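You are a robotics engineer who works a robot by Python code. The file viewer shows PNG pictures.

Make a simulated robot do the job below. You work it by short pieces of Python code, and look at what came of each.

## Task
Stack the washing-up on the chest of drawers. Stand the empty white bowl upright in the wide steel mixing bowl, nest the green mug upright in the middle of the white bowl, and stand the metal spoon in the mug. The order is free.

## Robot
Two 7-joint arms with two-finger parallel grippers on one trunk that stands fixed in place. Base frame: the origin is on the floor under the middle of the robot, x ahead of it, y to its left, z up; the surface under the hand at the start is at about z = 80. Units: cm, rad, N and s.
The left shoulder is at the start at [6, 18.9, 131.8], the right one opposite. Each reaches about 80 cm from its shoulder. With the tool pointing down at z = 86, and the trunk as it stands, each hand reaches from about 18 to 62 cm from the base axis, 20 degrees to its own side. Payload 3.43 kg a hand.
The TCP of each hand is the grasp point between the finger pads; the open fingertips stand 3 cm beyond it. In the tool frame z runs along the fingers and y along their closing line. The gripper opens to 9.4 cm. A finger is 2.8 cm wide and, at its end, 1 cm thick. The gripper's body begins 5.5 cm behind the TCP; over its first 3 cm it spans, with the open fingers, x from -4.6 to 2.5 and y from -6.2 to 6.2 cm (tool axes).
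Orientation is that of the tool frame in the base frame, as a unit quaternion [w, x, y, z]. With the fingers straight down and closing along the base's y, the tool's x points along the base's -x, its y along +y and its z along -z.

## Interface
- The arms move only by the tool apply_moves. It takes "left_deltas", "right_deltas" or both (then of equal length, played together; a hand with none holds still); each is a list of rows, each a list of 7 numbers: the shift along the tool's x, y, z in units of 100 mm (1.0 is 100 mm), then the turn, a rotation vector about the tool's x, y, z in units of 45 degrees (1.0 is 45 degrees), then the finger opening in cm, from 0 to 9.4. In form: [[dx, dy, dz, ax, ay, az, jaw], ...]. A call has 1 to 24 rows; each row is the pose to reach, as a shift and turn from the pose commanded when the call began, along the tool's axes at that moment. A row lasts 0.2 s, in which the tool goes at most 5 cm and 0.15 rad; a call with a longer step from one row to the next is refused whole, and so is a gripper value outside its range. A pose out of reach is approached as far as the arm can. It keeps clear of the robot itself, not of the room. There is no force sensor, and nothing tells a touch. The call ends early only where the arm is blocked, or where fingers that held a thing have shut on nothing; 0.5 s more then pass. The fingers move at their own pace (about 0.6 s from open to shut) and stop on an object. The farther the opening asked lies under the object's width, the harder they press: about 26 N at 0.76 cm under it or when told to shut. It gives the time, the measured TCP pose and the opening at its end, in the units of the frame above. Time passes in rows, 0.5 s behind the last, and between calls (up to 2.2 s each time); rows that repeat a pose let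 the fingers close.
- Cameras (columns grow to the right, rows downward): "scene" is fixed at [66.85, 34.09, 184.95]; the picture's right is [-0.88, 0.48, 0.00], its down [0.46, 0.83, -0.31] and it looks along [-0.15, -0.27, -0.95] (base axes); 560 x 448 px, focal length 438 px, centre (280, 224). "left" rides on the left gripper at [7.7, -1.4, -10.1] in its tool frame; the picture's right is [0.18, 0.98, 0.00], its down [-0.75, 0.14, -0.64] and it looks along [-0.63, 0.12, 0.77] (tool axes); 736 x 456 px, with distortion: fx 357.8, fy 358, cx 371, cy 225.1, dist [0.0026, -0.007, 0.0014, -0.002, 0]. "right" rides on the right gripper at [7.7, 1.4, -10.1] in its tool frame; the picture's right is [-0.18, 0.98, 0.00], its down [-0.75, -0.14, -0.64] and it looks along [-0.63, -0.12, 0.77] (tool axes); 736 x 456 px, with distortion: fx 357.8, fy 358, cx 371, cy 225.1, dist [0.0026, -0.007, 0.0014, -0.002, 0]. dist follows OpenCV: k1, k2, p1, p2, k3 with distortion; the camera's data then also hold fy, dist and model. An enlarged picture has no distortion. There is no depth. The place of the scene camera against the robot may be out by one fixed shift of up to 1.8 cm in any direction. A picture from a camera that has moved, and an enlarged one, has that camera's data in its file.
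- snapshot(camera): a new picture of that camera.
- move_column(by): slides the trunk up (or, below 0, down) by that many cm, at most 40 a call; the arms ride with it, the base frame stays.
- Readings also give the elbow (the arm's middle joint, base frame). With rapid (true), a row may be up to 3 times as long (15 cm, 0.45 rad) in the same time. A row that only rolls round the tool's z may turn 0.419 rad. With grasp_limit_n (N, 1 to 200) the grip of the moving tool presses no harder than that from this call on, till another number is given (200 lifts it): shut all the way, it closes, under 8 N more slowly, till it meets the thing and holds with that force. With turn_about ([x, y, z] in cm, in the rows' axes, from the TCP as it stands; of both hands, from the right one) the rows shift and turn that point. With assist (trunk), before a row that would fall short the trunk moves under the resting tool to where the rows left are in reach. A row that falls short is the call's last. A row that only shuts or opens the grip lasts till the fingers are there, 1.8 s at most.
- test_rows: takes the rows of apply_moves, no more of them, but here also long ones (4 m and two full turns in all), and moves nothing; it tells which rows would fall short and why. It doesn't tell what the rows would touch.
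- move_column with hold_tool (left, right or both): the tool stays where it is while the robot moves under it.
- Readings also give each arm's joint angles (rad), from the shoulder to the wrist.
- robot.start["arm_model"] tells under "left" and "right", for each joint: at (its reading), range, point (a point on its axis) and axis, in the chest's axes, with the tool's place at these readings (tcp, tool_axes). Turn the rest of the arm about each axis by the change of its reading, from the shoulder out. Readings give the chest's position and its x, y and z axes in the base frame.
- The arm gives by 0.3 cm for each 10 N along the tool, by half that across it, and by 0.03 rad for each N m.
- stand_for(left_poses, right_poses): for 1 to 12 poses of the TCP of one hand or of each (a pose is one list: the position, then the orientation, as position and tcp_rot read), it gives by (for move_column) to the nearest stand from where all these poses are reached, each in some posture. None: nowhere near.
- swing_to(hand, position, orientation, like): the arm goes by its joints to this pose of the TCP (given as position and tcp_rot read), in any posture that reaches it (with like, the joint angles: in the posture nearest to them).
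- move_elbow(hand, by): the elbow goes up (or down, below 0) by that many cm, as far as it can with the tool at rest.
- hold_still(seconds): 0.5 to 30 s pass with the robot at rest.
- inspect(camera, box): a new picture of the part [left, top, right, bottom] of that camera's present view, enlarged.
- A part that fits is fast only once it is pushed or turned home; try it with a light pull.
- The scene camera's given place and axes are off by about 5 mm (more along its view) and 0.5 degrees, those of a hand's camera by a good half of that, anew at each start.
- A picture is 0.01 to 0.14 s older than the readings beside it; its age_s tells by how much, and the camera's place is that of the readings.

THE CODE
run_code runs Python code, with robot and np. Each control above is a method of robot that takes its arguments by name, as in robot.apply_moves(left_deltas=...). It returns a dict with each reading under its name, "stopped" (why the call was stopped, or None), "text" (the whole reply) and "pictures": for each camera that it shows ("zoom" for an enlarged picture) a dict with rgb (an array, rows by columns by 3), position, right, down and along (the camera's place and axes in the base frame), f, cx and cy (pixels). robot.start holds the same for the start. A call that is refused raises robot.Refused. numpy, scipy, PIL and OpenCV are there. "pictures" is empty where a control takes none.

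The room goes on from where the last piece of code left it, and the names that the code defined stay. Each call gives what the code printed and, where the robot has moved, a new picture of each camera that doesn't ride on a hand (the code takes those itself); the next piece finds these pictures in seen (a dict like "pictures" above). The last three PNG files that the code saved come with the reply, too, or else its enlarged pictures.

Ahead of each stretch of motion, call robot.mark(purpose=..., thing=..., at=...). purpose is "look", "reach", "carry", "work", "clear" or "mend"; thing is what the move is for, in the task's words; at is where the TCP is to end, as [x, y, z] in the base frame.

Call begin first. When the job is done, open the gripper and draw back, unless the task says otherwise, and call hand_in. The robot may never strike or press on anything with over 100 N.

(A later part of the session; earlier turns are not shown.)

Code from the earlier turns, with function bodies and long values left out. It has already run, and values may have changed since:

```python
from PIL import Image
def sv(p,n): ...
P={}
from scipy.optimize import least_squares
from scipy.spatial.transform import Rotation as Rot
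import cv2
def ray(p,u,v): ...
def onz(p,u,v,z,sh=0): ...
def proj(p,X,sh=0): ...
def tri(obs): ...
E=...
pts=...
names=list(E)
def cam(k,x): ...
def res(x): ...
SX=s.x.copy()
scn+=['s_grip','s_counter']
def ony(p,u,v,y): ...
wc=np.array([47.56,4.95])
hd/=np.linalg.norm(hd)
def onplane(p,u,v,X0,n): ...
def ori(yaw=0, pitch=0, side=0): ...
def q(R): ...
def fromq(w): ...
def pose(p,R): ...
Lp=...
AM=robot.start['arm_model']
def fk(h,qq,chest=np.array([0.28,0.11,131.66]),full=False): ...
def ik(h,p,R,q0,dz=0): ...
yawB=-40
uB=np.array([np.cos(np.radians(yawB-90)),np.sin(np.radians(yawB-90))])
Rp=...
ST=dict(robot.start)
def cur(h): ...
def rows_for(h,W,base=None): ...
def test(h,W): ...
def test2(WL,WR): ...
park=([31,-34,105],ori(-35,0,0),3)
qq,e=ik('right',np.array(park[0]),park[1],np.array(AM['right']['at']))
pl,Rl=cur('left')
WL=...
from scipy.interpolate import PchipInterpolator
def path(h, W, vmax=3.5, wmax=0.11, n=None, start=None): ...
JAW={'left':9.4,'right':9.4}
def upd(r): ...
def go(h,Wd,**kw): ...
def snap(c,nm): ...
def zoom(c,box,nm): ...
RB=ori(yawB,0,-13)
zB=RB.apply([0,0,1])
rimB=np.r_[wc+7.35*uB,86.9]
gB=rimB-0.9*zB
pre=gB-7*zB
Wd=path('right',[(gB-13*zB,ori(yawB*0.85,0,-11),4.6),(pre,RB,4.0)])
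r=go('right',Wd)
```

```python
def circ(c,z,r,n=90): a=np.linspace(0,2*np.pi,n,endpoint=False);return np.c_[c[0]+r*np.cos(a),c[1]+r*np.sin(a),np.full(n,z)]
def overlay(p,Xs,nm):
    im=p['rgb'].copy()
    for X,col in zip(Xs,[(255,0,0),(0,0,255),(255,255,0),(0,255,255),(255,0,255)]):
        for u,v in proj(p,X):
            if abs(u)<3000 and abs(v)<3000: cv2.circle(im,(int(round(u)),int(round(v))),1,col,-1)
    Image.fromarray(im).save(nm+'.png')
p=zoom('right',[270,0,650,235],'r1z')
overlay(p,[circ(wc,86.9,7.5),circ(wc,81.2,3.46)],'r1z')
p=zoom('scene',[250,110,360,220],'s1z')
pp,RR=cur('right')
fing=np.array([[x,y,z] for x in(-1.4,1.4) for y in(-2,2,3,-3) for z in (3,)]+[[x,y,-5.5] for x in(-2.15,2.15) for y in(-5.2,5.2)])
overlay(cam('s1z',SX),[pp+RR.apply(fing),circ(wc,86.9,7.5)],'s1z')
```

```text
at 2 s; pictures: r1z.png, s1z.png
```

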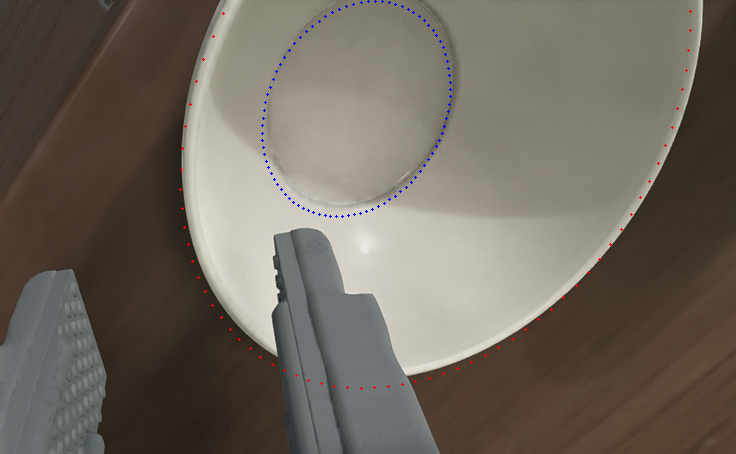

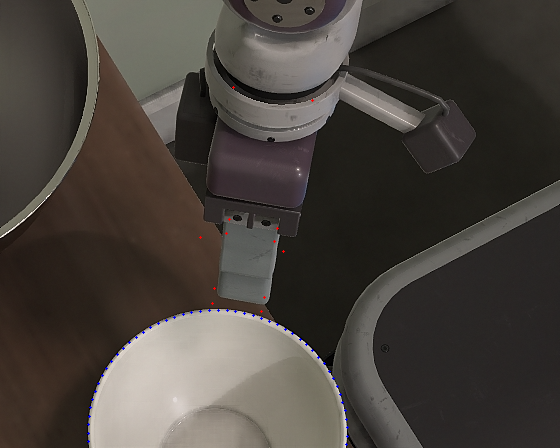

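```python
TP={}  # tool pose for each hand picture
for k in P:
    if k in scn: continue
    h='left' if k[0]=='l' else 'right'
    TP[k]=cur('right') if k.startswith('r1') else (np.array(robot.start[h+'_position']),fromq(robot.start[h+'_tcp_rot']))
E['white_rim']['r1z']=[(221,0),(196,60),(181,160),(192,250),(225,315),(270,355),(410,375),(480,354),(560,303),(640,215),(685,120),(703,10)]
E['white_bot']['r1z']=[(264,130),(285,182),(340,207),(400,185),(445,130),(456,60),(435,10),(320,10),(280,62)]
def cam(k,x=None):
    x=SX if x is None else x
    i=0 if k in scn else (1 if k[0]=='l' else 2)
    t=x[20+6*i:23+6*i];w=x[23+6*i:26+6*i]
    if i: Rt=TP[k][1];t=Rt.apply(t);w=Rt.apply(w)
    r=Rot.from_rotvec(w).as_matrix();p=dict(P[k]);p['position']=p['position']+t
    for a in['right','down','along']:p[a]=r@p[a]
    return p
def feats(g):
    xf,d,zf,xs,y1,y2,zs_,xr,yr,zr=g
    F=[('r_steel',331,231,[xf,-4.7-d,zf]),('r_steel',382,340,[-xf,-4.7-d,zf]),('r_white',346,393,[xf,4.7+d,zf]),
       ('r1z',72,269,[xf,-2-d,zf]),('r1z',106,378,[-xf,-2-d,zf]),('r1z',275,235,[xf,2+d,zf]),
       ('l_mug',345,110,[xf,-4.7-d,zf]),('l_mug',357,350,[-xf,-4.7-d,zf]),('l_spoon',560,374,[xf,4.7+d,zf]),('left0',468,207,[-xf,4.7+d,zf])]
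    for k,L,C in [('right0',[(117,340),(209,329),(461,302),(577,289)],[(110,306),(600,247)]),('left0',[(127,310),(250,322),(512,349),(607,358)],[(108,265),(620,323)])]:
        for (u,v),y in zip(L,[-y2,-y1,y1,y2]):F.append((k,u,v,[xs,y,zs_]))
        for (u,v),y in zip(C,[-yr,yr]):F.append((k,u,v,[xr,y,zr]))
    F+=[('s1z',204,220,[-xr,yr,zr]),('s1z',297,236,[xr,yr,zr])]
    return F
TP['s1z']=cur('right')
g0=np.array([1.35,0.1,3,2.2,2.2,4.2,-6.3,2.15,5.2,-5.5]);gs=np.array([.1,.1,.1,1,1,1,1,.5,.5,.2])
def res2(x):
    R=list(res(x[:38]))
    for k,u,v,X in feats(x[38:]):
        p=cam(k,x);d=ray(p,u,v);Y=TP[k][0]+TP[k][1].apply(X)-p['position'];R+=list(np.cross(d,Y)/(0.15 if k in scn else 0.05))
    return np.r_[R,(x[38:]-g0)/gs]
s=least_squares(res2,np.r_[SX[:26],np.zeros(12),g0],x_scale=np.r_[np.ones(20),np.tile([1,1,1,.01,.01,.01],3),np.ones(10)],loss='soft_l1',max_nfev=30)
for i,n in enumerate(names):print(n,s.x[4*i:4*i+4])
print(s.x[20:38].reshape(3,6),s.x[38:],np.std(s.fun));print(s.fun[-82:-10].reshape(-1,3))
for n,L in pts.items():print(n,tri([(cam(k,s.x),u,v,0) for k,u,v in L]))
```

```text
steel_rim [ 55.345 -22.044  92.598  12.971]
white_rim [47.811  4.99  86.966  7.5  ]
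mug_rim [59.568 21.451 89.587  3.982]
white_bot [47.804  5.023 81.223  3.458]
steel_bot [ 55.277 -21.937  80.567   5.617]
[[ 0.122 -1.504 -0.604  0.009  0.005 -0.011]
 [-0.15   0.256  0.173  0.002  0.003  0.003]
 [-0.479  0.163  0.104  0.005 -0.002 -0.002]] [ 1.378  0.151  2.998  2.364  2.237  4.078 -6.449  2.438  4.727 -5.677] 0.778052506539458
[[-0.144  0.057 -0.093]
 [-0.372  0.612 -0.548]
 [-0.446  0.52  -0.075]
 [-0.823 -1.317  0.177]
 [ 0.242 -0.975  0.557]
 [ 0.379 -1.987  0.399]
 [ 0.547  0.149  0.216]
 [ 0.375  1.052 -0.039]
 [ 0.193  0.545  0.347]
 [ 0.396 -1.868 -0.608]
 [-0.056  0.016 -0.099]
 [-0.128 -0.188  0.026]
 [-0.055  0.177 -0.046]
 [-0.007  0.118  0.068]
 [-1.019 -0.273 -0.719]
 [-0.53   0.204 -0.436]
 [ 0.077  0.177 -0.033]
 [-0.06   0.022 -0.096]
 [-0.054 -0.008 -0.089]
 [ 0.085 -0.235 -0.236]
 [ 0.229  0.199  0.109]
 [-0.067 -0.281 -0.477]
 [ 0.416 -1.12   0.347]
 [ 0.693 -0.892  0.12 ]]
sp_end (array([44.305, 36.751, 80.374]), [np.float64(0.08413249688327717), np.float64(0.084132496883272)])
sp_neck (array([56.349, 40.955, 81.631]), [np.float64(0.010001343236608716), np.float64(0.01000134323659812)])
sp_tip (array([62.18 , 43.021, 81.53 ]), [np.float64(0.1755769149238956), np.float64(0.175576914923903)])
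steel_c (array([ 55.291, -22.096,  80.439]), [np.float64(0.1306456302672649), np.float64(0.13064563026727657)])
corner (array([ 39.716, -42.482,  80.145]), [np.float64(0.009001661160233418), np.float64(0.00900166116023681)])
at 2 s; pictures: none, as the robot has not moved
```

```python
SX=s.x.copy()
wc=SX[4:6].copy();sc=np.array([55.32,-22.03]);mc=SX[8:10].copy()
rimB=np.r_[wc+7.35*uB,86.95];gB=rimB-0.8*zB
Wd=path('right',[(gB,RB,2.4)],vmax=2.2)
Wd+=[(gB,RB,0.0)]*2
r=go('right',Wd)
def hs(h,nm,box=None):
    p=zoom(h,box,nm) if box else snap(h,nm);TP[nm]=cur(h);return p
hs('right','r2');zoom('scene',[240,140,350,250],'s2z');
```

```text
8 rows; stopped: None t 5.4 pos [43.09 -0.67 87.63] err [ 0.119  0.109 -0.099] rot err deg [ 0.005  0.115 -0.251] gap 1.06 q [-0.407, 0.923, 0.977, 0.983, 1.08, 0.113, 0.04] chest [0.33, 0.14, 131.65]
at 5 s; pictures: scene, r2.png, s2z.png
```

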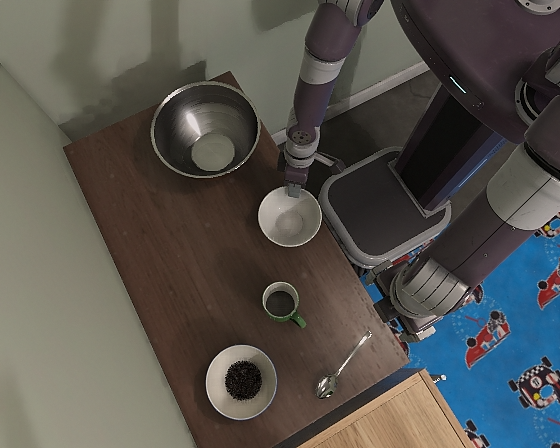

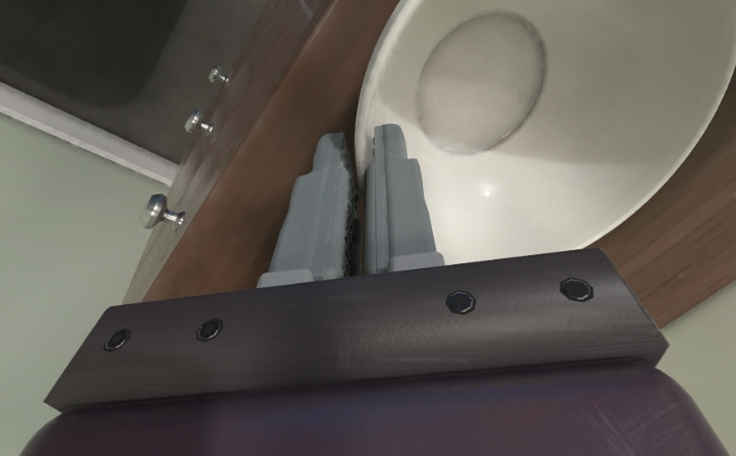

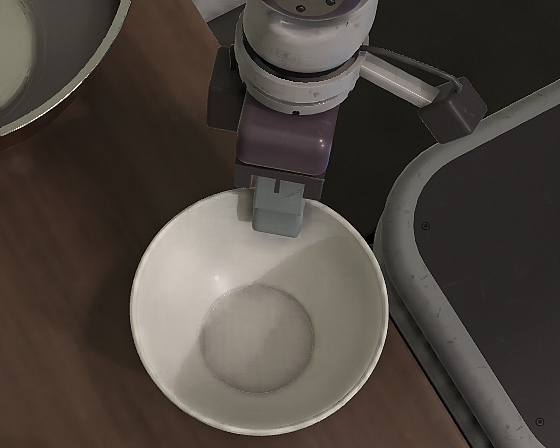

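```python
p=hs('right','r2z',[300,0,736,270])
overlay(cam('r2z'),[circ(wc,86.95,7.5),circ(wc,81.2,3.46)],'r2zo')
overlay(cam('s2z'),[circ(wc,86.95,7.5),circ(wc,81.2,3.46)],'s2zo')
print(robot.snapshot(camera='right')['text'])
```

```text
taken
at 5 s; pictures: r2z.png, r2zo.png, s2zo.png
```

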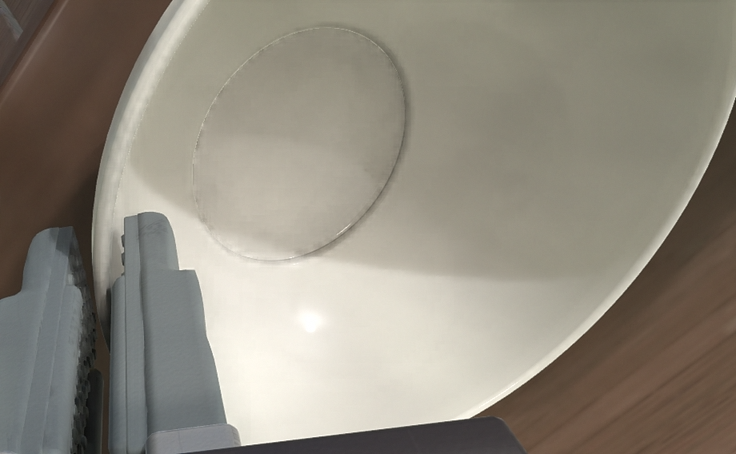

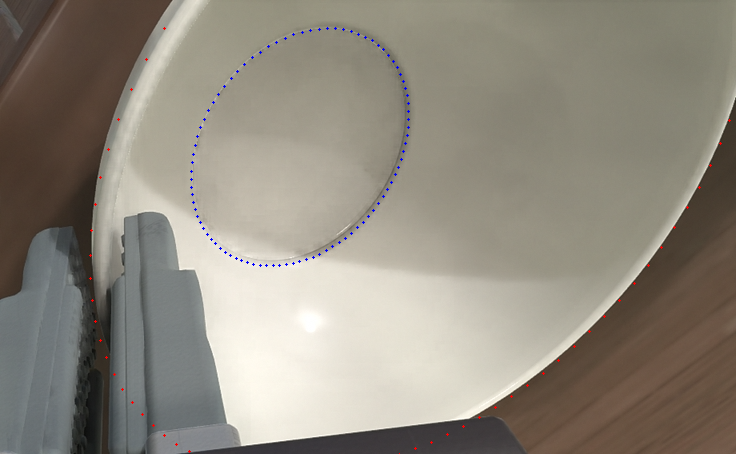

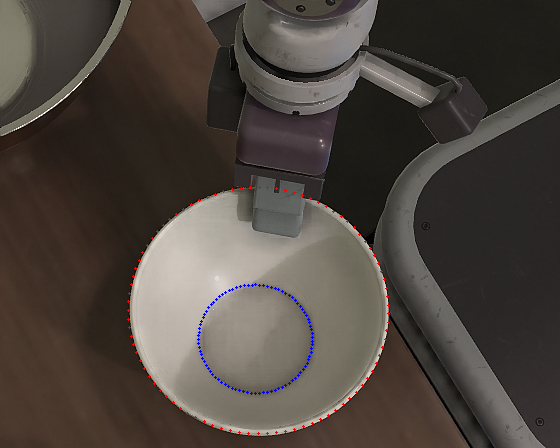

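```python
G0=cur('right')
robot.mark(purpose='carry',thing='empty white bowl',at=[float(a) for a in np.r_[sc+6.8*uB,88.8]])
Wd=path('right',[(gB+[0,0,5],RB,0),(gB+[0.3,-0.8,14],RB,0)],vmax=2.6)
r=go('right',Wd)
hs('right','r3z',[300,0,736,270]);zoom('scene',[240,110,370,235],'s3z');
```

```text
8 rows; stopped: None t 7.4 pos [ 42.85  -1.85 102.28] err [-0.421 -0.271  0.551] rot err deg [-0.041  0.063  0.361] gap 1.07 q [-0.379, 0.604, 0.607, 1.634, 0.836, 0.145, 0.25] chest [0.33, 0.12, 131.66]
at 7 s; pictures: scene, r3z.png, s3z.png
```

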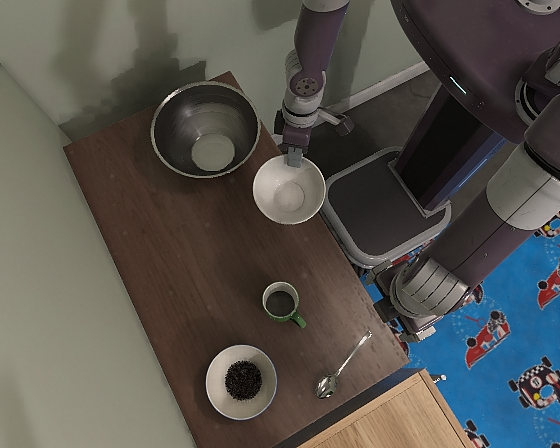

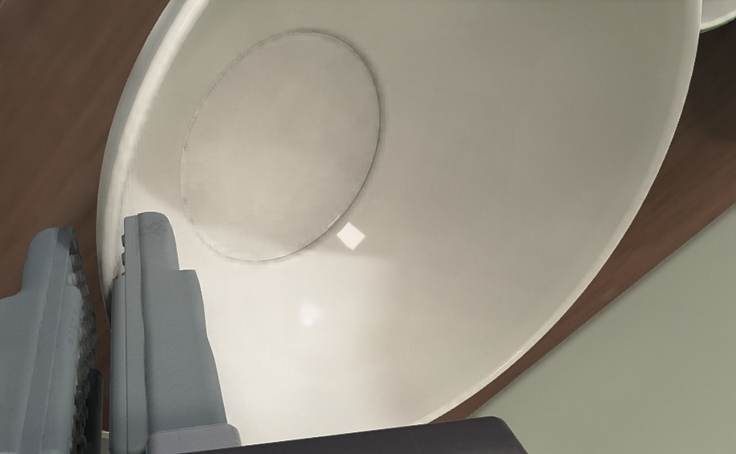

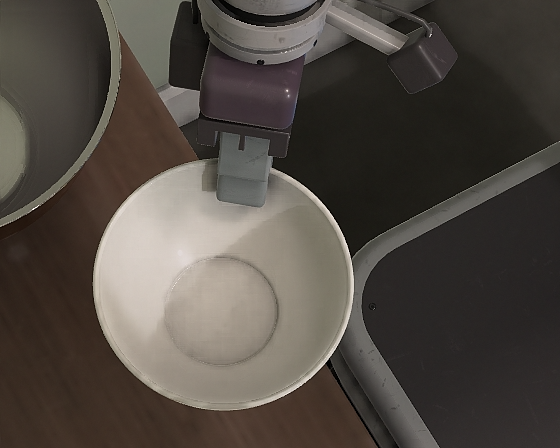

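```python
def fit_round(obs,c0,n0=(0,0)):
    # obs: list of (pic, offset along axis, radius, pixels); returns centre of offset 0 and axis
    def f(x):
        n=np.array([x[3],x[4],1]);n/=np.linalg.norm(n);R=[]
        for k,dz,rad,L in obs:
            p=cam(k);c=x[:3]+dz*n
            for u,v in L:R.append((np.linalg.norm(onplane(p,u,v,c,n)-c)-rad)*(0.5 if k in scn else 1))
        return R
    s=least_squares(f,np.r_[c0,n0]);n=np.array([s.x[3],s.x[4],1]);return s.x[:3],n/np.linalg.norm(n),np.std(s.fun)
o2=[('r2z',0,7.5,[(735,100),(700,182),(640,270),(560,358),(472,417),(185,0),(135,95),(104,200)]),('r2z',-5.75,3.46,[(193,175),(215,100),(265,48),(325,26),(380,47),(406,110),(385,185),(335,240),(270,262),(212,235)])]
o3=[('r3z',0,7.5,[(701,10),(690,90),(655,185),(590,285),(510,365),(432,422),(185,0),(137,95),(108,200)]),('r3z',-5.75,3.46,[(181,180),(203,103),(250,50),(305,31),(358,54),(381,115),(362,185),(315,240),(255,262),(198,237)])]
o3s=[('s3z',0,7.5,[(93,280),(120,208),(180,165),(300,184),(340,232),(354,290),(320,372),(228,410),(130,366)]),('s3z',-5.75,3.46,[(166,310),(185,269),(222,256),(262,273),(278,310),(260,351),(222,365),(183,349)])]
print(fit_round(o2,np.r_[wc,87]));print(fit_round(o3,np.r_[wc,101]));print(fit_round(o3+o3s,np.r_[wc,101]))
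print(P['r3z']['position'],cur('right')[0]+cur('right')[1].apply([7.7,1.4,-10.1]))
```

```text
(array([47.849,  5.112, 86.949]), array([0.014, 0.01 , 1.   ]), np.float64(0.05335760825594225))
(array([ 47.79 ,   3.92 , 101.104]), array([0.05 , 0.064, 0.997]), np.float64(0.06404511618999445))
(array([ 47.775,   3.928, 101.121]), array([0.05 , 0.066, 0.997]), np.float64(0.05237754268622898))
[ 36.39   2.46 112.59] [ 36.352   2.37  112.44 ]
at 7 s; pictures: none, as the robot has not moved
```

```python
c,n,_=fit_round(o3+o3s,np.r_[wc,101]);pp,RR=cur('right')
cT=RR.inv().apply(c-pp);nT=RR.inv().apply(n)
def placeB(tilt,off,zb=80.45):
    R=ori(yawB,0,-tilt);n=R.apply(nT);foot=R.apply(cT)-6.87*n
    low=foot[2]-3.6*np.hypot(n[0],n[1])
    p=np.r_[sc-off*uB-foot[:2],zb-low]
    rim=np.r_[circ(sc,92.6,13,360),circ(sc,92.6,12.3,360)];T=R.inv().apply(rim-p)
    lo=np.array([-4.6,-5.2,-14]);hi=np.array([2.5,5.2,-5.5]);dd=np.maximum(lo-T,T-hi)
    cl=(np.linalg.norm(np.maximum(dd,0),axis=1)+np.minimum(dd.max(1),0)).min()
    return p,R,np.degrees(np.arccos(n[2])),cl
for t in[13,11,9,7]:
    for off in[0,1.0,1.4]:
        p,R,a,cl=placeB(t,off);print(t,off,p,round(a,1),round(cl,2))
```

```text
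13 0 [ 50.699 -27.331  88.741] 4.7 0.4
13 1.0 [ 51.342 -26.565  88.741] 4.7 0.33
13 1.4 [ 51.599 -26.258  88.741] 4.7 0.33
11 0 [ 50.881 -27.114  89.106] 6.7 0.91
11 1.0 [ 51.524 -26.348  89.106] 6.7 0.91
11 1.4 [ 51.781 -26.041  89.106] 6.7 0.91
9 0 [ 51.069 -26.89   89.461] 8.7 1.48
9 1.0 [ 51.712 -26.124  89.461] 8.7 1.48
9 1.4 [ 51.969 -25.818  89.461] 8.7 1.53
7 0 [ 51.261 -26.661  89.805] 10.7 2.03
7 1.0 [ 51.904 -25.895  89.805] 10.7 2.08
7 1.4 [ 52.161 -25.589  89.805] 10.7 2.19
at 7 s; pictures: none, as the robot has not moved
```

```python
pB,RBp,a,cl=placeB(11.5,0.6);print(pB,a,cl)
pp,_=cur('right');d=pB-pp
W=[(np.r_[pp[:2]+0.22*d[:2],104.6],RB,0),(np.r_[pp[:2]+0.75*d[:2],104.6],RB,0),(np.r_[pp[:2]+0.98*d[:2],99.5],RBp,0),(pB+[0,0,2.2],RBp,0)]
Wd=path('right',W,vmax=2.8);print(test('right',Wd))
r=go('right',Wd)
hs('right','r4z',[300,0,736,270]);hs('right','r4');zoom('scene',[140,40,290,190],'s4z');
```

```text
[ 51.221 -26.709  89.016] 6.193965869727842 0.7689356744494183
every row is in reach
16 rows; stopped: None t 11.7 pos [ 51.45 -26.43  90.63] err [ 0.229  0.279 -0.586] rot err deg [-0.105 -0.273 -0.25 ] gap 1.07 q [0.25, 1.129, 0.489, 1.122, 0.546, 0.356, -0.056] chest [0.36, 0.06, 131.81]
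at 12 s; pictures: scene, r4z.png, r4.png, s4z.png
```

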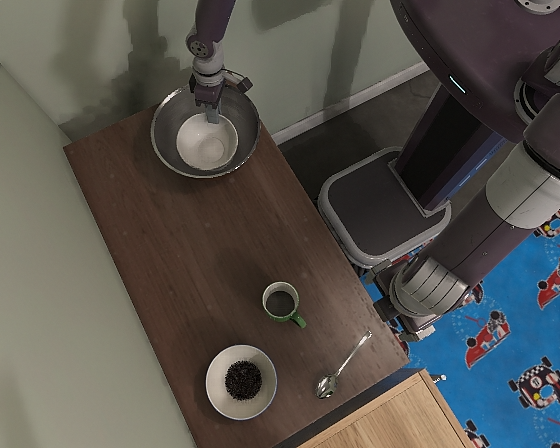

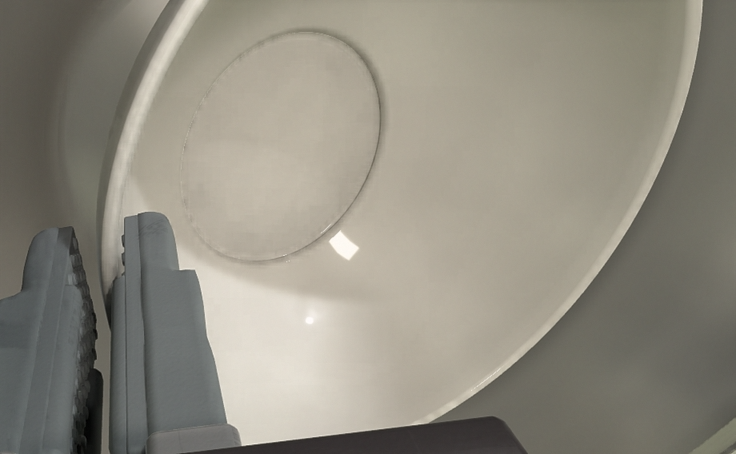

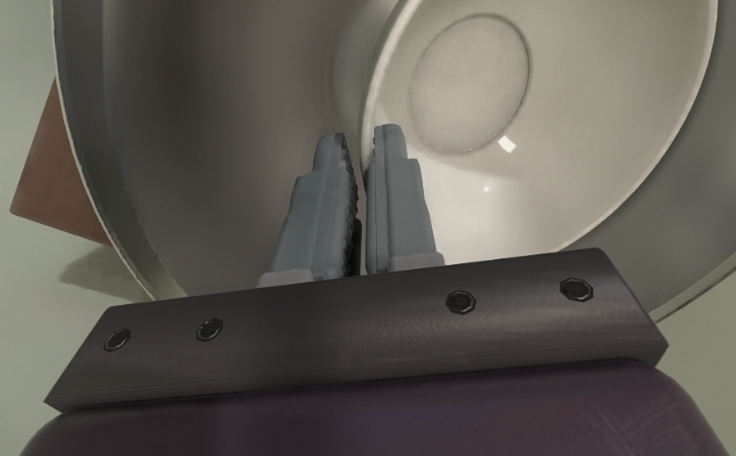

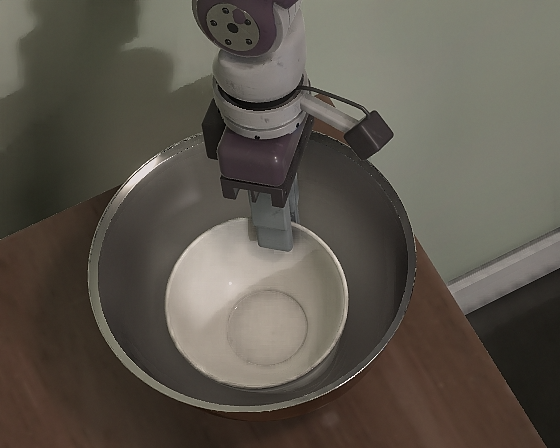

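```python
o4=[('r4z',)+o3[0][1:],('r4z',)+o3[1][1:]]
o4s=[('s4z',0,7.5,[(165,302),(185,250),(235,219),(320,238),(349,300),(325,360),(258,389),(190,360)]),('s4z',-5.75,3.46,[(228,327),(240,299),(268,289),(297,301),(308,327),(297,355),(268,366),(239,355)])]
c,n,e=fit_round(o4+o4s,np.r_[sc,89]);print(c,n,e,'foot',c-6.87*n,'steel',sc)
overlay(cam('r4'),[circ(sc,92.6,12.97,200),circ(sc,80.5,5.6)],'r4o')
pp,_=cur('right')
Wd=path('right',[(np.r_[pB[:2],88.8],RBp,0)],vmax=1.0,n=4)
r=go('right',Wd)
hs('right','r5z',[300,0,736,270]);zoom('scene',[140,40,290,190],'s5z');
```

```text
[ 56.247 -20.738  89.217] [0.058 0.097 0.994] 0.06436618156275481 foot [ 55.851 -21.407  82.391] steel [ 55.32 -22.03]
4 rows; stopped: None t 13.0 pos [ 51.07 -27.02  88.98] err [-0.151 -0.311  0.18 ] rot err deg [ 0.043 -0.133  0.282] gap 1.07 q [0.262, 1.176, 0.494, 1.08, 0.562, 0.354, -0.094] chest [0.36, 0.06, 131.81]
at 13 s; pictures: scene, r4o.png, r5z.png, s5z.png
```

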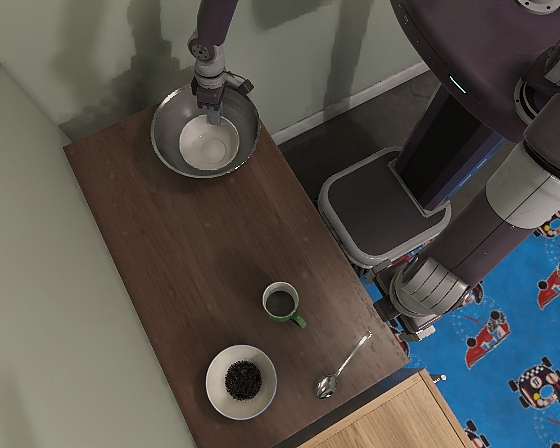

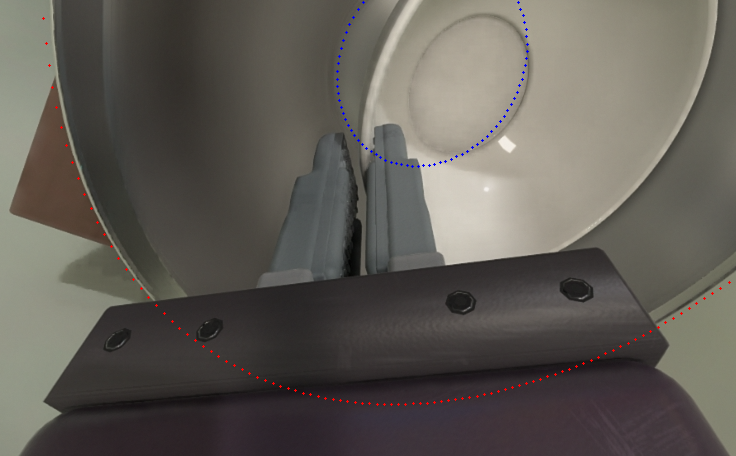

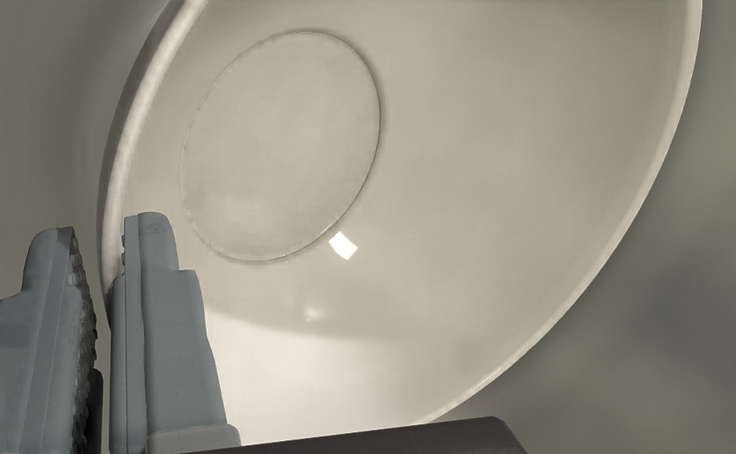

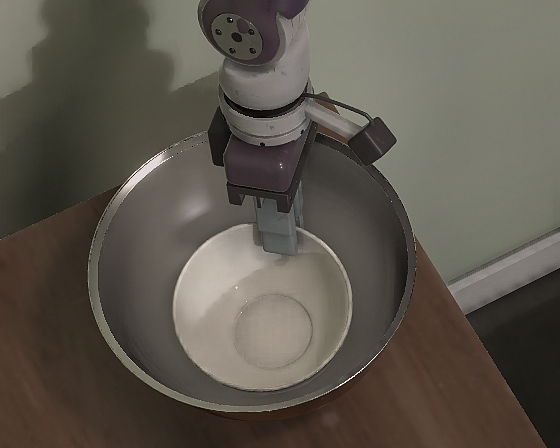

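```python
parkp=np.array([31,-33,105.]);parkR=ori(-35,0,0)
robot.mark(purpose='clear',thing='empty white bowl',at=[float(a) for a in parkp])
pp,RR=cur('right');p1=pp+[0,0,-0.15]
Wd=[(p1,RR,1.3),(p1,RR,2.0),(p1,RR,2.8),(p1,RR,3.6)]
Wd+=path('right',[(p1+[-0.4,-0.5,5],RR,3.6),(p1+[-2,-1.2,11],RR,3.6),(np.array([41,-31,104.5]),ori(-38,0,-6),3.6),(parkp,parkR,3.6)],start=(p1,RR,3.6),vmax=3.2)
print(test('right',Wd))
r=go('right',Wd)
hs('right','r6');zoom('scene',[140,70,276,190],'s6z');
```

```text
every row is in reach
16 rows; stopped: None t 18.0 pos [ 31.01 -32.85 105.16] err [0.01 0.15 0.16] rot err deg [ 0.287  0.15  -0.022] gap 3.58 q [0.515, 0.421, 0.572, 2.021, 0.04, 0.133, 0.056] chest [0.16, 0.02, 131.84]
at 18 s; pictures: scene, r6.png, s6z.png
```

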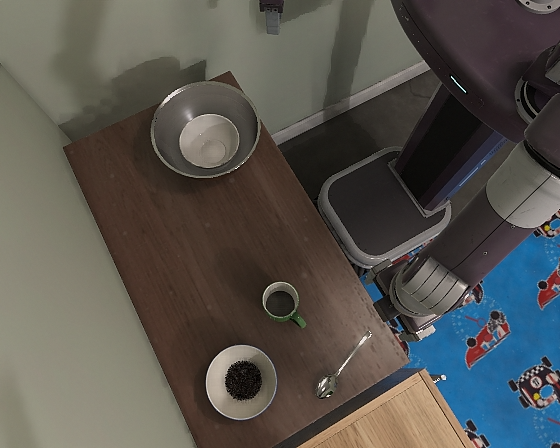

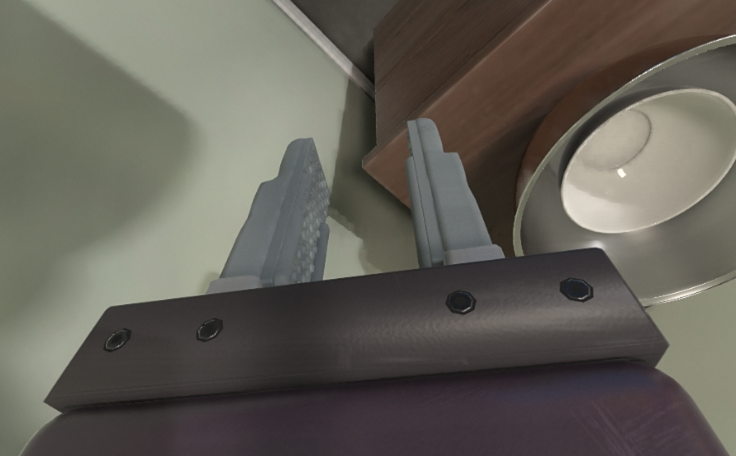

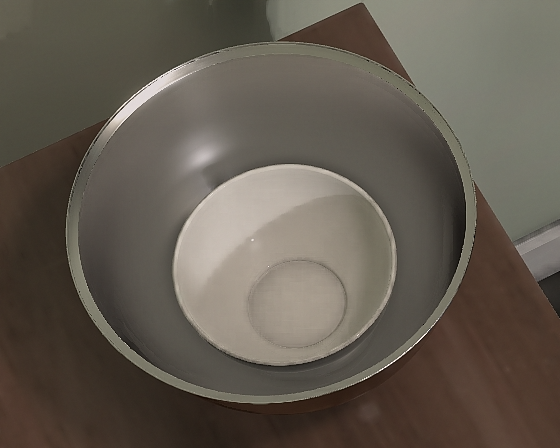

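```python
hs('right','r6z',[500,20,736,310])
o6s=[('s6z',0,7.5,[(172,268),(190,212),(235,177),(290,164),(350,180),(385,218),(397,262),(378,319),(335,353),(280,366),(222,350),(185,313)]),('s6z',-5.75,3.46,[(248,305),(262,273),(298,259),(333,271),(348,303),(333,335),(297,349),(262,336)])]
print(fit_round(o6s,np.r_[sc,87]))
X=np.array([onz(cam('s6z'),u,v,87.3) for u,v in o6s[0][3]])
def fitc(X):
    A=np.c_[2*X[:,:2],np.ones(len(X))];b=(X[:,:2]**2).sum(1);w=np.linalg.lstsq(A,b,rcond=None)[0];return w[:2],np.sqrt(w[2]+w[:2]@w[:2])
wc2,rr=fitc(X);print(wc2,rr)
overlay(cam('r6z'),[circ(wc2,87.3,7.5),circ(wc2,81.55,3.46),circ(sc,92.6,12.97)],'r6zo')
```

```text
(array([ 55.401, -21.867,  86.883]), array([ 0.003, -0.004,  1.   ]), np.float64(0.030260938342428288))
[ 55.463 -21.656] 7.446518407752311
at 18 s; pictures: r6z.png, r6zo.png
```

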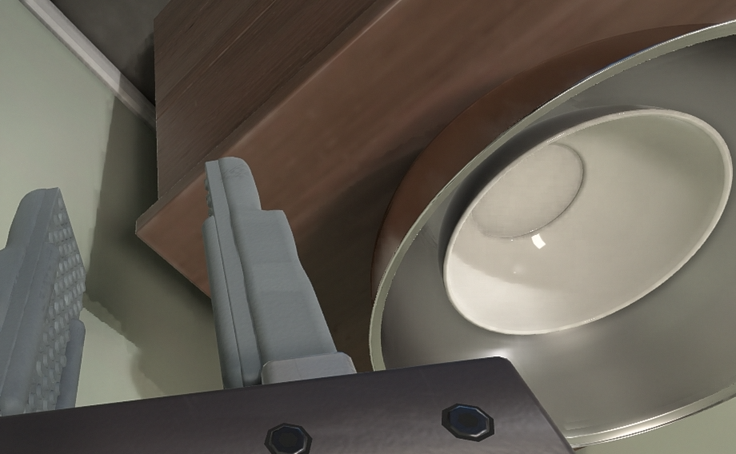

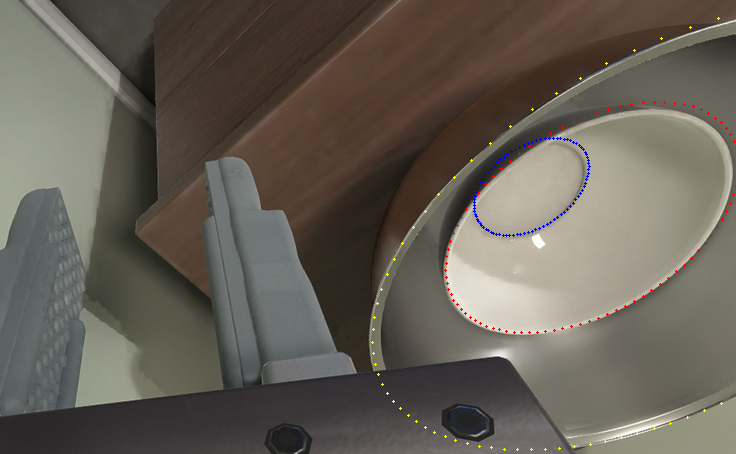

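```python
RM=ori(-40,25);zM=RM.apply([0,0,1]);gM=np.r_[mc,88.6]
robot.mark(purpose='reach',thing='green mug',at=[float(a) for a in gM])
r=robot.move_column(by=-12,hold_tool='right');upd(r);print(r['text'])
preM=gM-6.5*zM
Wd=path('left',[(gM-9.5*zM+[-0.8,0.8,0],ori(-34,21),9.4),(preM,RM,9.4)])
full=Wd+[(gM,RM,9.4),(gM+[0,0,16],RM,9.4),(np.r_[wc2,104.5],RM,9.4),(np.r_[wc2,90.3],RM,9.4)]
t=test('left',full);print(t)
if t.startswith('every'):
    r=go('left',Wd)
    hs('left','l7');hs('left','l7z',[200,0,560,280]);zoom('scene',[230,250,350,360],'s7z')
```

```text
time: 20.7
left_position: [45.73, 34.01, 100.32]
left_tcp_rot: [-0.002, -0.001, 1.0, -0.001]
left_finger_gap: 9.39
left_joint angles: [0.365, 0.574, 0.337, 1.588, 0.0, 0.644, -0.367]
left_elbow: [27.87, 27.05, 140.27]
right_position: [31.03, -32.83, 105.17]
right_tcp_rot: [-0.002, 0.301, 0.954, 0.002]
right_finger_gap: 3.58
right_joint angles: [0.515, 0.094, 0.443, 2.105, 0.01, 0.504, 0.089]
right_elbow: [16.98, -25.15, 147.92]
trunk travel left (down, up): [-77.0, 22.0]
chest position: [0.12, 0.13, 120.11]
chest axes: [[1.0, 0.0, -0.0015], [0.0, 1.0, 0.0], [0.0015, 0.0, 1.0]]
every row is in reach
10 rows; stopped: None t 23.8 pos [57.07 23.   94.55] err [-0.394 -0.217  0.059] rot err deg [ 0.512 -0.244  0.135] gap 9.39 q [0.215, 0.733, 0.541, 1.251, 0.826, 0.464, -1.632] chest [0.14, 0.11, 120.08]
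at 24 s; pictures: scene, l7.png, l7z.png, s7z.png
```

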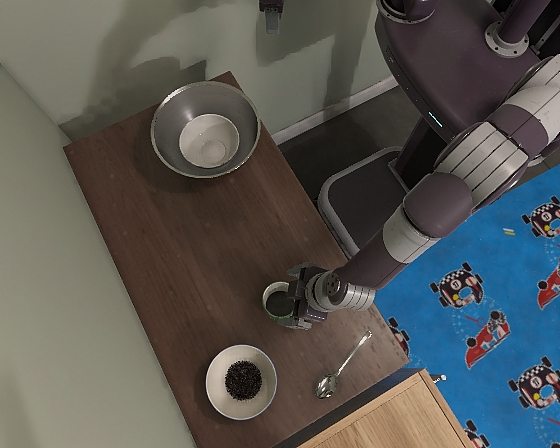

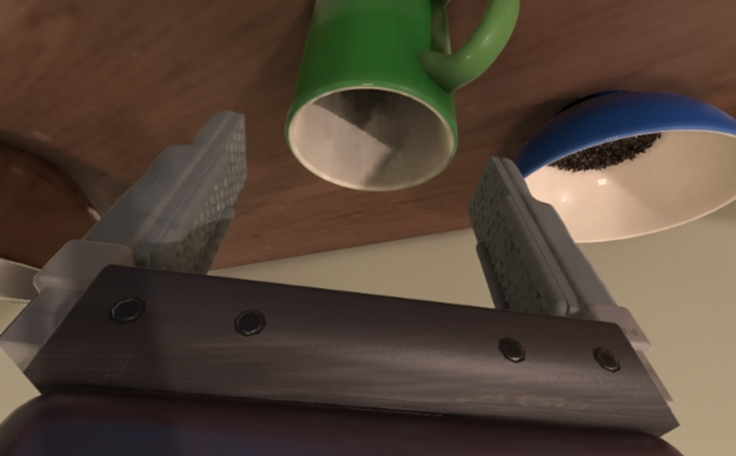

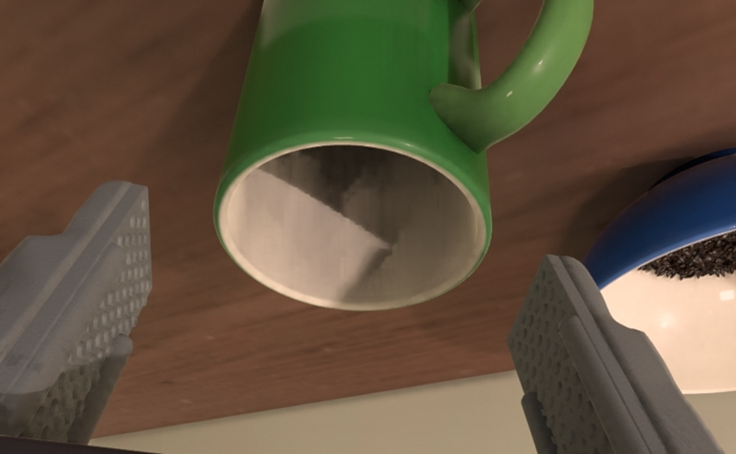

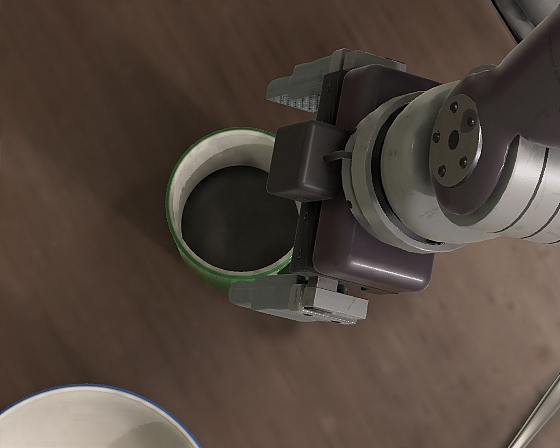

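```python
L7=[(214,212),(228,258),(290,300),(355,310),(420,302),(470,275),(493,225),(470,178),(410,148),(340,138),(270,150),(228,180)]
for z in[89.3,89.6,89.9]:print(z,fitc(np.array([onz(cam('l7z'),u,v,z) for u,v in L7])))
print(mc)
pp,RR=cur('left')
overlay(cam('l7z'),[circ(mc,89.6,3.98),pp+RR.apply([[x,y,3] for x in(-1.38,1.38) for y in(-4.85,4.85)])],'l7zo')
overlay(cam('s7z'),[circ(mc,89.6,3.98),pp+RR.apply([[x,y,3] for x in(-1.38,1.38) for y in(-4.85,4.85)])],'s7zo')
print(RR.inv().apply(np.r_[mc,88.6]-pp))
```

```text
89.3 (array([59.771, 21.496]), np.float64(4.066322532929489))
89.6 (array([59.444, 21.712]), np.float64(3.953766468100792))
89.9 (array([59.118, 21.928]), np.float64(3.841210403272844))
[59.568 21.451]
[-0.138  0.355  6.625]
at 24 s; pictures: l7zo.png, s7zo.png
```

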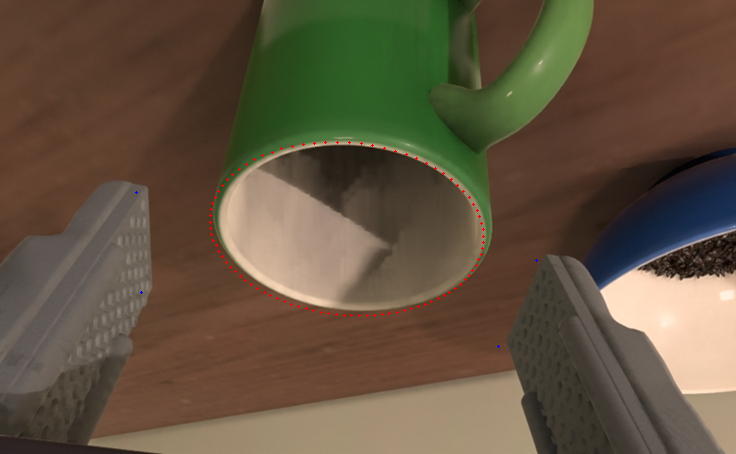

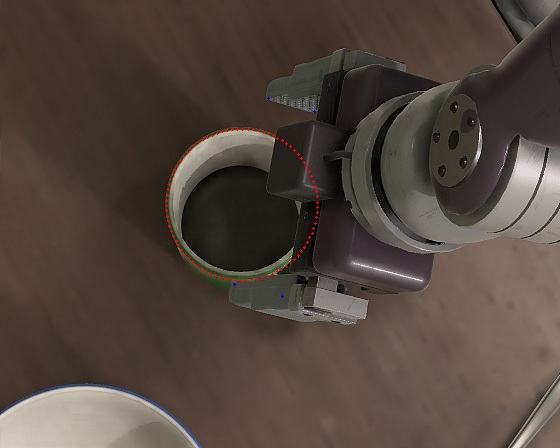

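```python
def camR(p):
    return Rot.from_matrix(np.c_[p['right'],p['down'],p['along']])
MOUNT={}
for h in['left','right']:
    p=P[h+'0'];pp,RR=TP[h+'0'];MOUNT[h]=(RR.inv().apply(p['position']-pp),RR.inv()*camR(p));print(MOUNT[h][0])
def tool_from_pic(h,p):
    R=camR(p)*MOUNT[h][1].inv();return p['position']-R.apply(MOUNT[h][0]),R
for k in['r1z','r2z','r3z','r4z','r5z','r6z','l7','l7z']:
    h='left' if k[0]=='l' else 'right';a,b=tool_from_pic(h,P[k]);print(k,a-TP[k][0],np.degrees((b*TP[k][1].inv()).as_rotvec()))
a,b=tool_from_pic('left',P['l7z'])
c7=np.r_[fitc(np.array([onz(cam('l7z'),u,v,89.53) for u,v in L7]))[0],88.55];print(c7,b.inv().apply(c7-a))
print(proj(cam('l7z'),a+b.apply([[x,y,3] for x in(-1.38,1.38) for y in(-4.85,4.85)])))
```

```text
[  7.653  -1.455 -10.029]
[  7.811   1.489 -10.277]
r1z [-0.101 -0.013 -0.091] [-0.27   0.042 -0.107]
r2z [-0.063 -0.019 -0.133] [-0.203 -0.035  0.056]
r3z [ 0.063 -0.049 -0.048] [-0.133  0.133 -0.069]
r4z [-0.05  -0.186 -0.146] [-0.019  0.078  0.033]
r5z [-0.02   0.018 -0.203] [-0.021  0.163  0.015]
r6z [-0.009 -0.037 -0.059] [-0.001  0.093 -0.167]
l7 [ 0.123  0.251 -0.19 ] [-0.115  0.08   0.158]
l7z [ 0.123  0.251 -0.19 ] [-0.115  0.08   0.158]
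[59.52  21.662 88.55 ] [-0.101  0.223  6.453]
[[153.229 286.758]
 [508.123 339.899]
 [148.649 186.009]
 [546.808 253.336]]
at 24 s; pictures: none, as the robot has not moved
```

```python
def sync(h):
    p=robot.snapshot(camera=h)['pictures'][h];a,b=tool_from_pic(h,p);ST[h+'_position']=list(a);ST[h+'_tcp_rot']=q(b);return a,b
def hs(h,nm,box=None):
    p=zoom(h,box,nm) if box else snap(h,nm);TP[nm]=tool_from_pic(h,p);return p
sync('left')
gM=np.array([59.53,21.62,88.55])
Wd=path('left',[(gM,RM,9.4)],vmax=2.0)+[(gM,RM,7.9),(gM,RM,6.5)]
r=go('left',Wd);print(sync('left')[0])
hs('left','l8');zoom('scene',[230,250,350,360],'s8z');
```

```text
8 rows; stopped: None t 26.5 pos [59.57 21.66 88.66] err [0.04 0.04 0.11] rot err deg [-0.156  0.065 -0.323] gap 8.05 q [0.176, 0.962, 0.499, 1.068, 0.827, 0.463, -1.602] chest [0.15, 0.09, 120.08]
[59.607 21.61  88.728]
at 27 s; pictures: scene, l8.png, s8z.png
```

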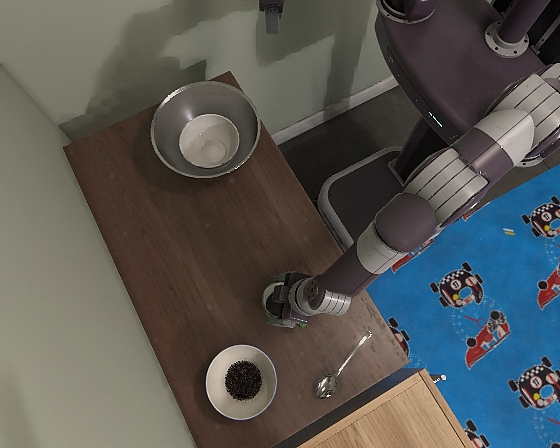

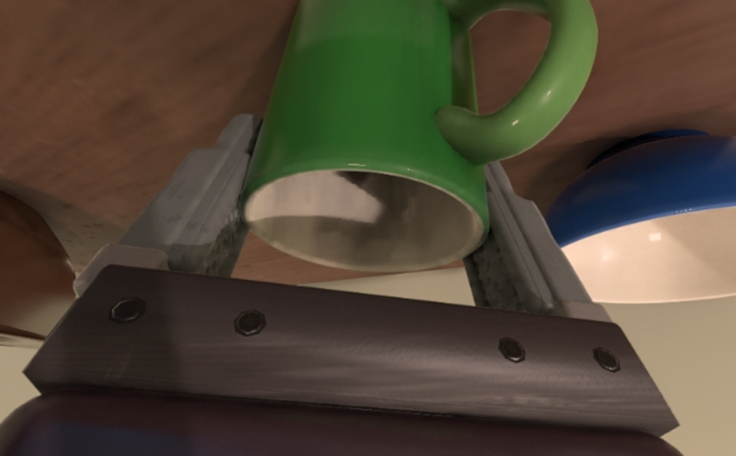

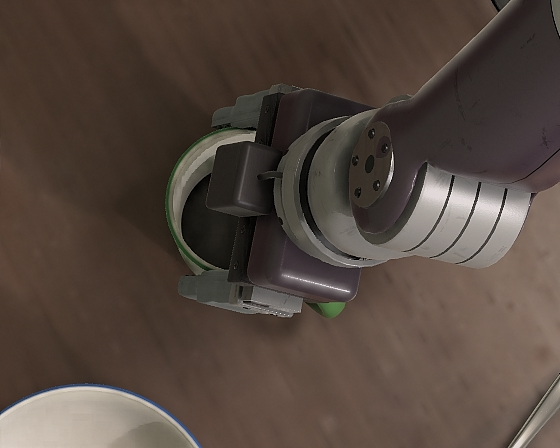

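```python
GM=cur('left')
wc2=np.array([55.44,-21.73]);tM=wc2-0.25*hd
robot.mark(purpose='carry',thing='green mug',at=[float(a) for a in np.r_[tM,90.6]])
pp=GM[0];d=tM-pp[:2]
W=[(np.r_[pp[:2]+0.01*d,92.5],RM,6.5),(np.r_[pp[:2]+0.2*d,101],RM,6.5),(np.r_[pp[:2]+0.52*d,105],RM,6.5),(np.r_[pp[:2]+0.86*d,104.6],RM,6.5),(np.r_[pp[:2]+0.99*d,100.5],RM,6.5),(np.r_[tM,96.5],RM,6.5)]
Wd=path('left',W,vmax=3.2);t=test('left',Wd);print(t)
if t.startswith('every'):
    r=go('left',Wd);print(sync('left')[0])
    hs('left','l9');zoom('scene',[140,70,276,190],'s9z');hs('right','r9z',[500,20,736,310])
```

```text
every row is in reach
20 rows; stopped: None t 31.7 pos [ 55.31 -22.33  96.77] err [-0.196 -0.359  0.27 ] rot err deg [ 0.068 -0.373 -0.333] gap 8.04 q [-0.696, 1.152, 0.138, 0.871, -0.002, 0.536, -0.007] chest [0.21, -0.16, 120.12]
[ 55.201 -21.977  96.813]
at 32 s; pictures: scene, l9.png, s9z.png, r9z.png
```

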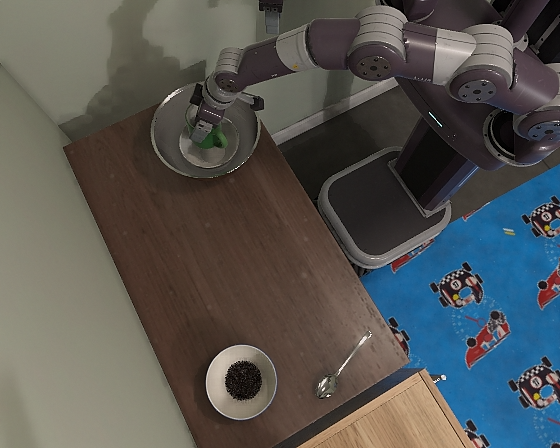

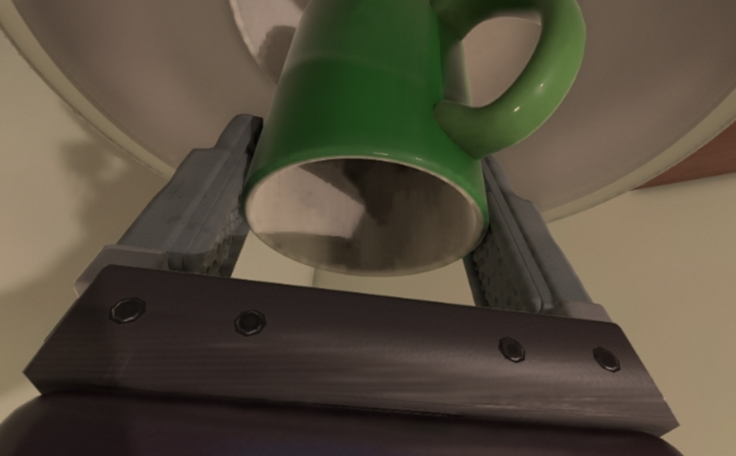

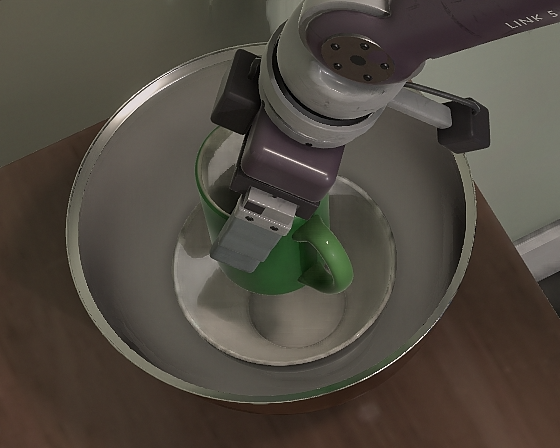

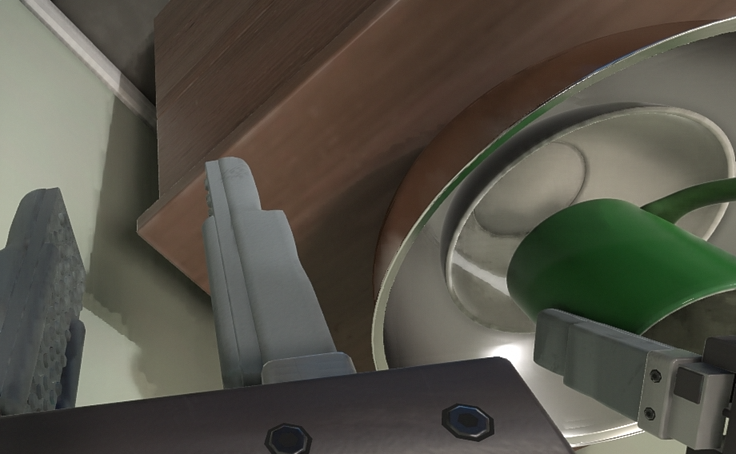

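```python
o8=[('l8',0,3.98,[(240,207),(255,236),(300,259),(375,271),(440,266),(475,251),(490,228),(470,199),(420,174),(355,165),(295,168),(257,184)])]
o9=[('l9',0,3.98,[(240,205),(257,239),(305,264),(375,276),(440,268),(475,250),(489,222),(470,188),(420,162),(355,152),(295,158),(257,177)])]
print(fit_round(o8,[59.5,21.6,89.6]));c,n,e=fit_round(o9,[55.3,-22,97.6]);print(c,n,e)
def circ3(c,n,r,k=90):
    a=np.cross(n,[1,0,0]);a/=np.linalg.norm(a);b=np.cross(n,a);t=np.linspace(0,2*np.pi,k,endpoint=False);return c+r*(np.outer(np.cos(t),a)+np.outer(np.sin(t),b))
zoom('scene',[170,95,250,175],'s9y');hs('left','l9z',[200,0,620,300])
for k in['l9z','s9y','r9z']:overlay(cam(k),[circ3(c,n,3.98),circ3(c-9.5*n,n,3.9),circ(wc2,87.25,7.5),circ(wc2,81.5,3.46)],k+'o')
```

```text
(array([59.486, 21.691, 89.686]), array([0.015, 0.005, 1.   ]), np.float64(0.030950065285536836))
[ 55.052 -21.894  97.701] [-0.055  0.043  0.998] 0.014799720643842515
at 32 s; pictures: l9zo.png, s9yo.png, r9zo.png
```

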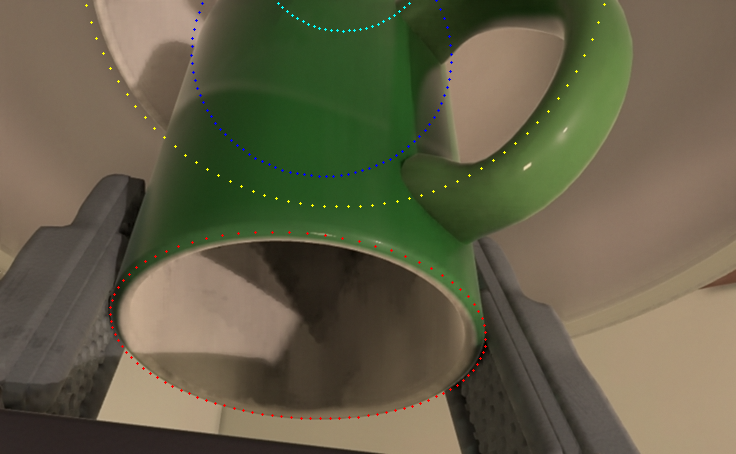

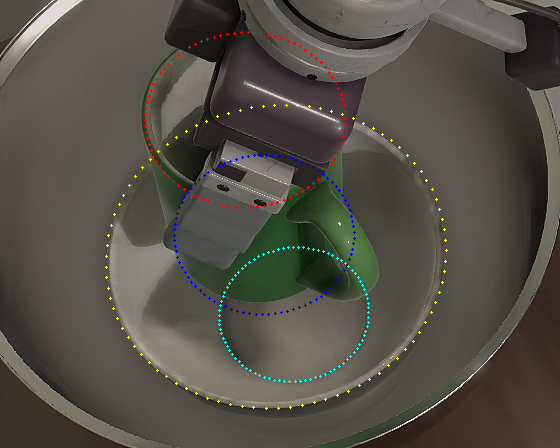

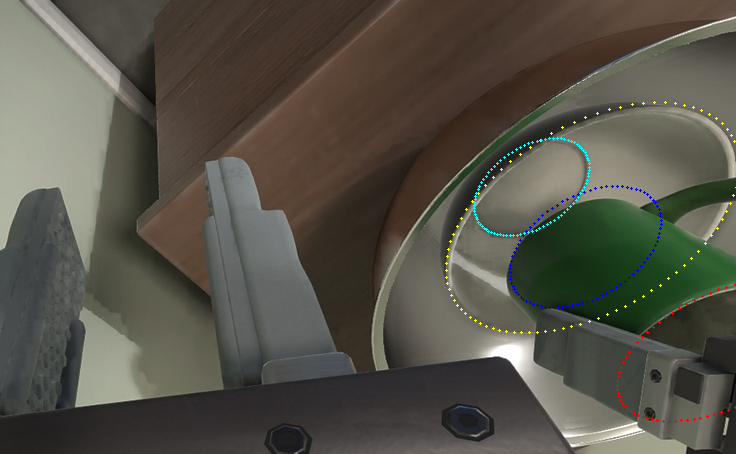

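```python
hs('left','l9a',[0,0,300,185]);hs('left','l9b',[480,60,736,240]);
for k in['l9a','l9b']:overlay(cam(k),[circ(sc,92.6,12.97,200),circ(wc2,87.25,7.5,120)],k)
X=np.array([onz(cam('l9'),u,v,92.6) for u,v in [(0,32),(60,103),(120,152),(152,170),(553,222),(636,188),(700,147),(735,115)]]);print(fitc(X),np.linalg.norm(X[:,:2]-sc,axis=1))
X=np.array([onz(cam('l9z'),u,v,87.25) for u,v in [(96,2),(108,50),(135,100),(163,132)]]);print(X,np.linalg.norm(X[:,:2]-wc2,axis=1))
```

```text
(array([ 55.493, -22.007]), np.float64(13.067856710722012)) [12.913 13.06  13.085 12.833 13.241 13.302 13.211 13.044]
[[ 50.901 -27.284  87.25 ]
 [ 52.146 -28.223  87.25 ]
 [ 53.943 -28.927  87.25 ]
 [ 55.482 -29.085  87.25 ]] [7.172 7.281 7.351 7.355]
at 32 s; pictures: l9a.png, l9b.png
```

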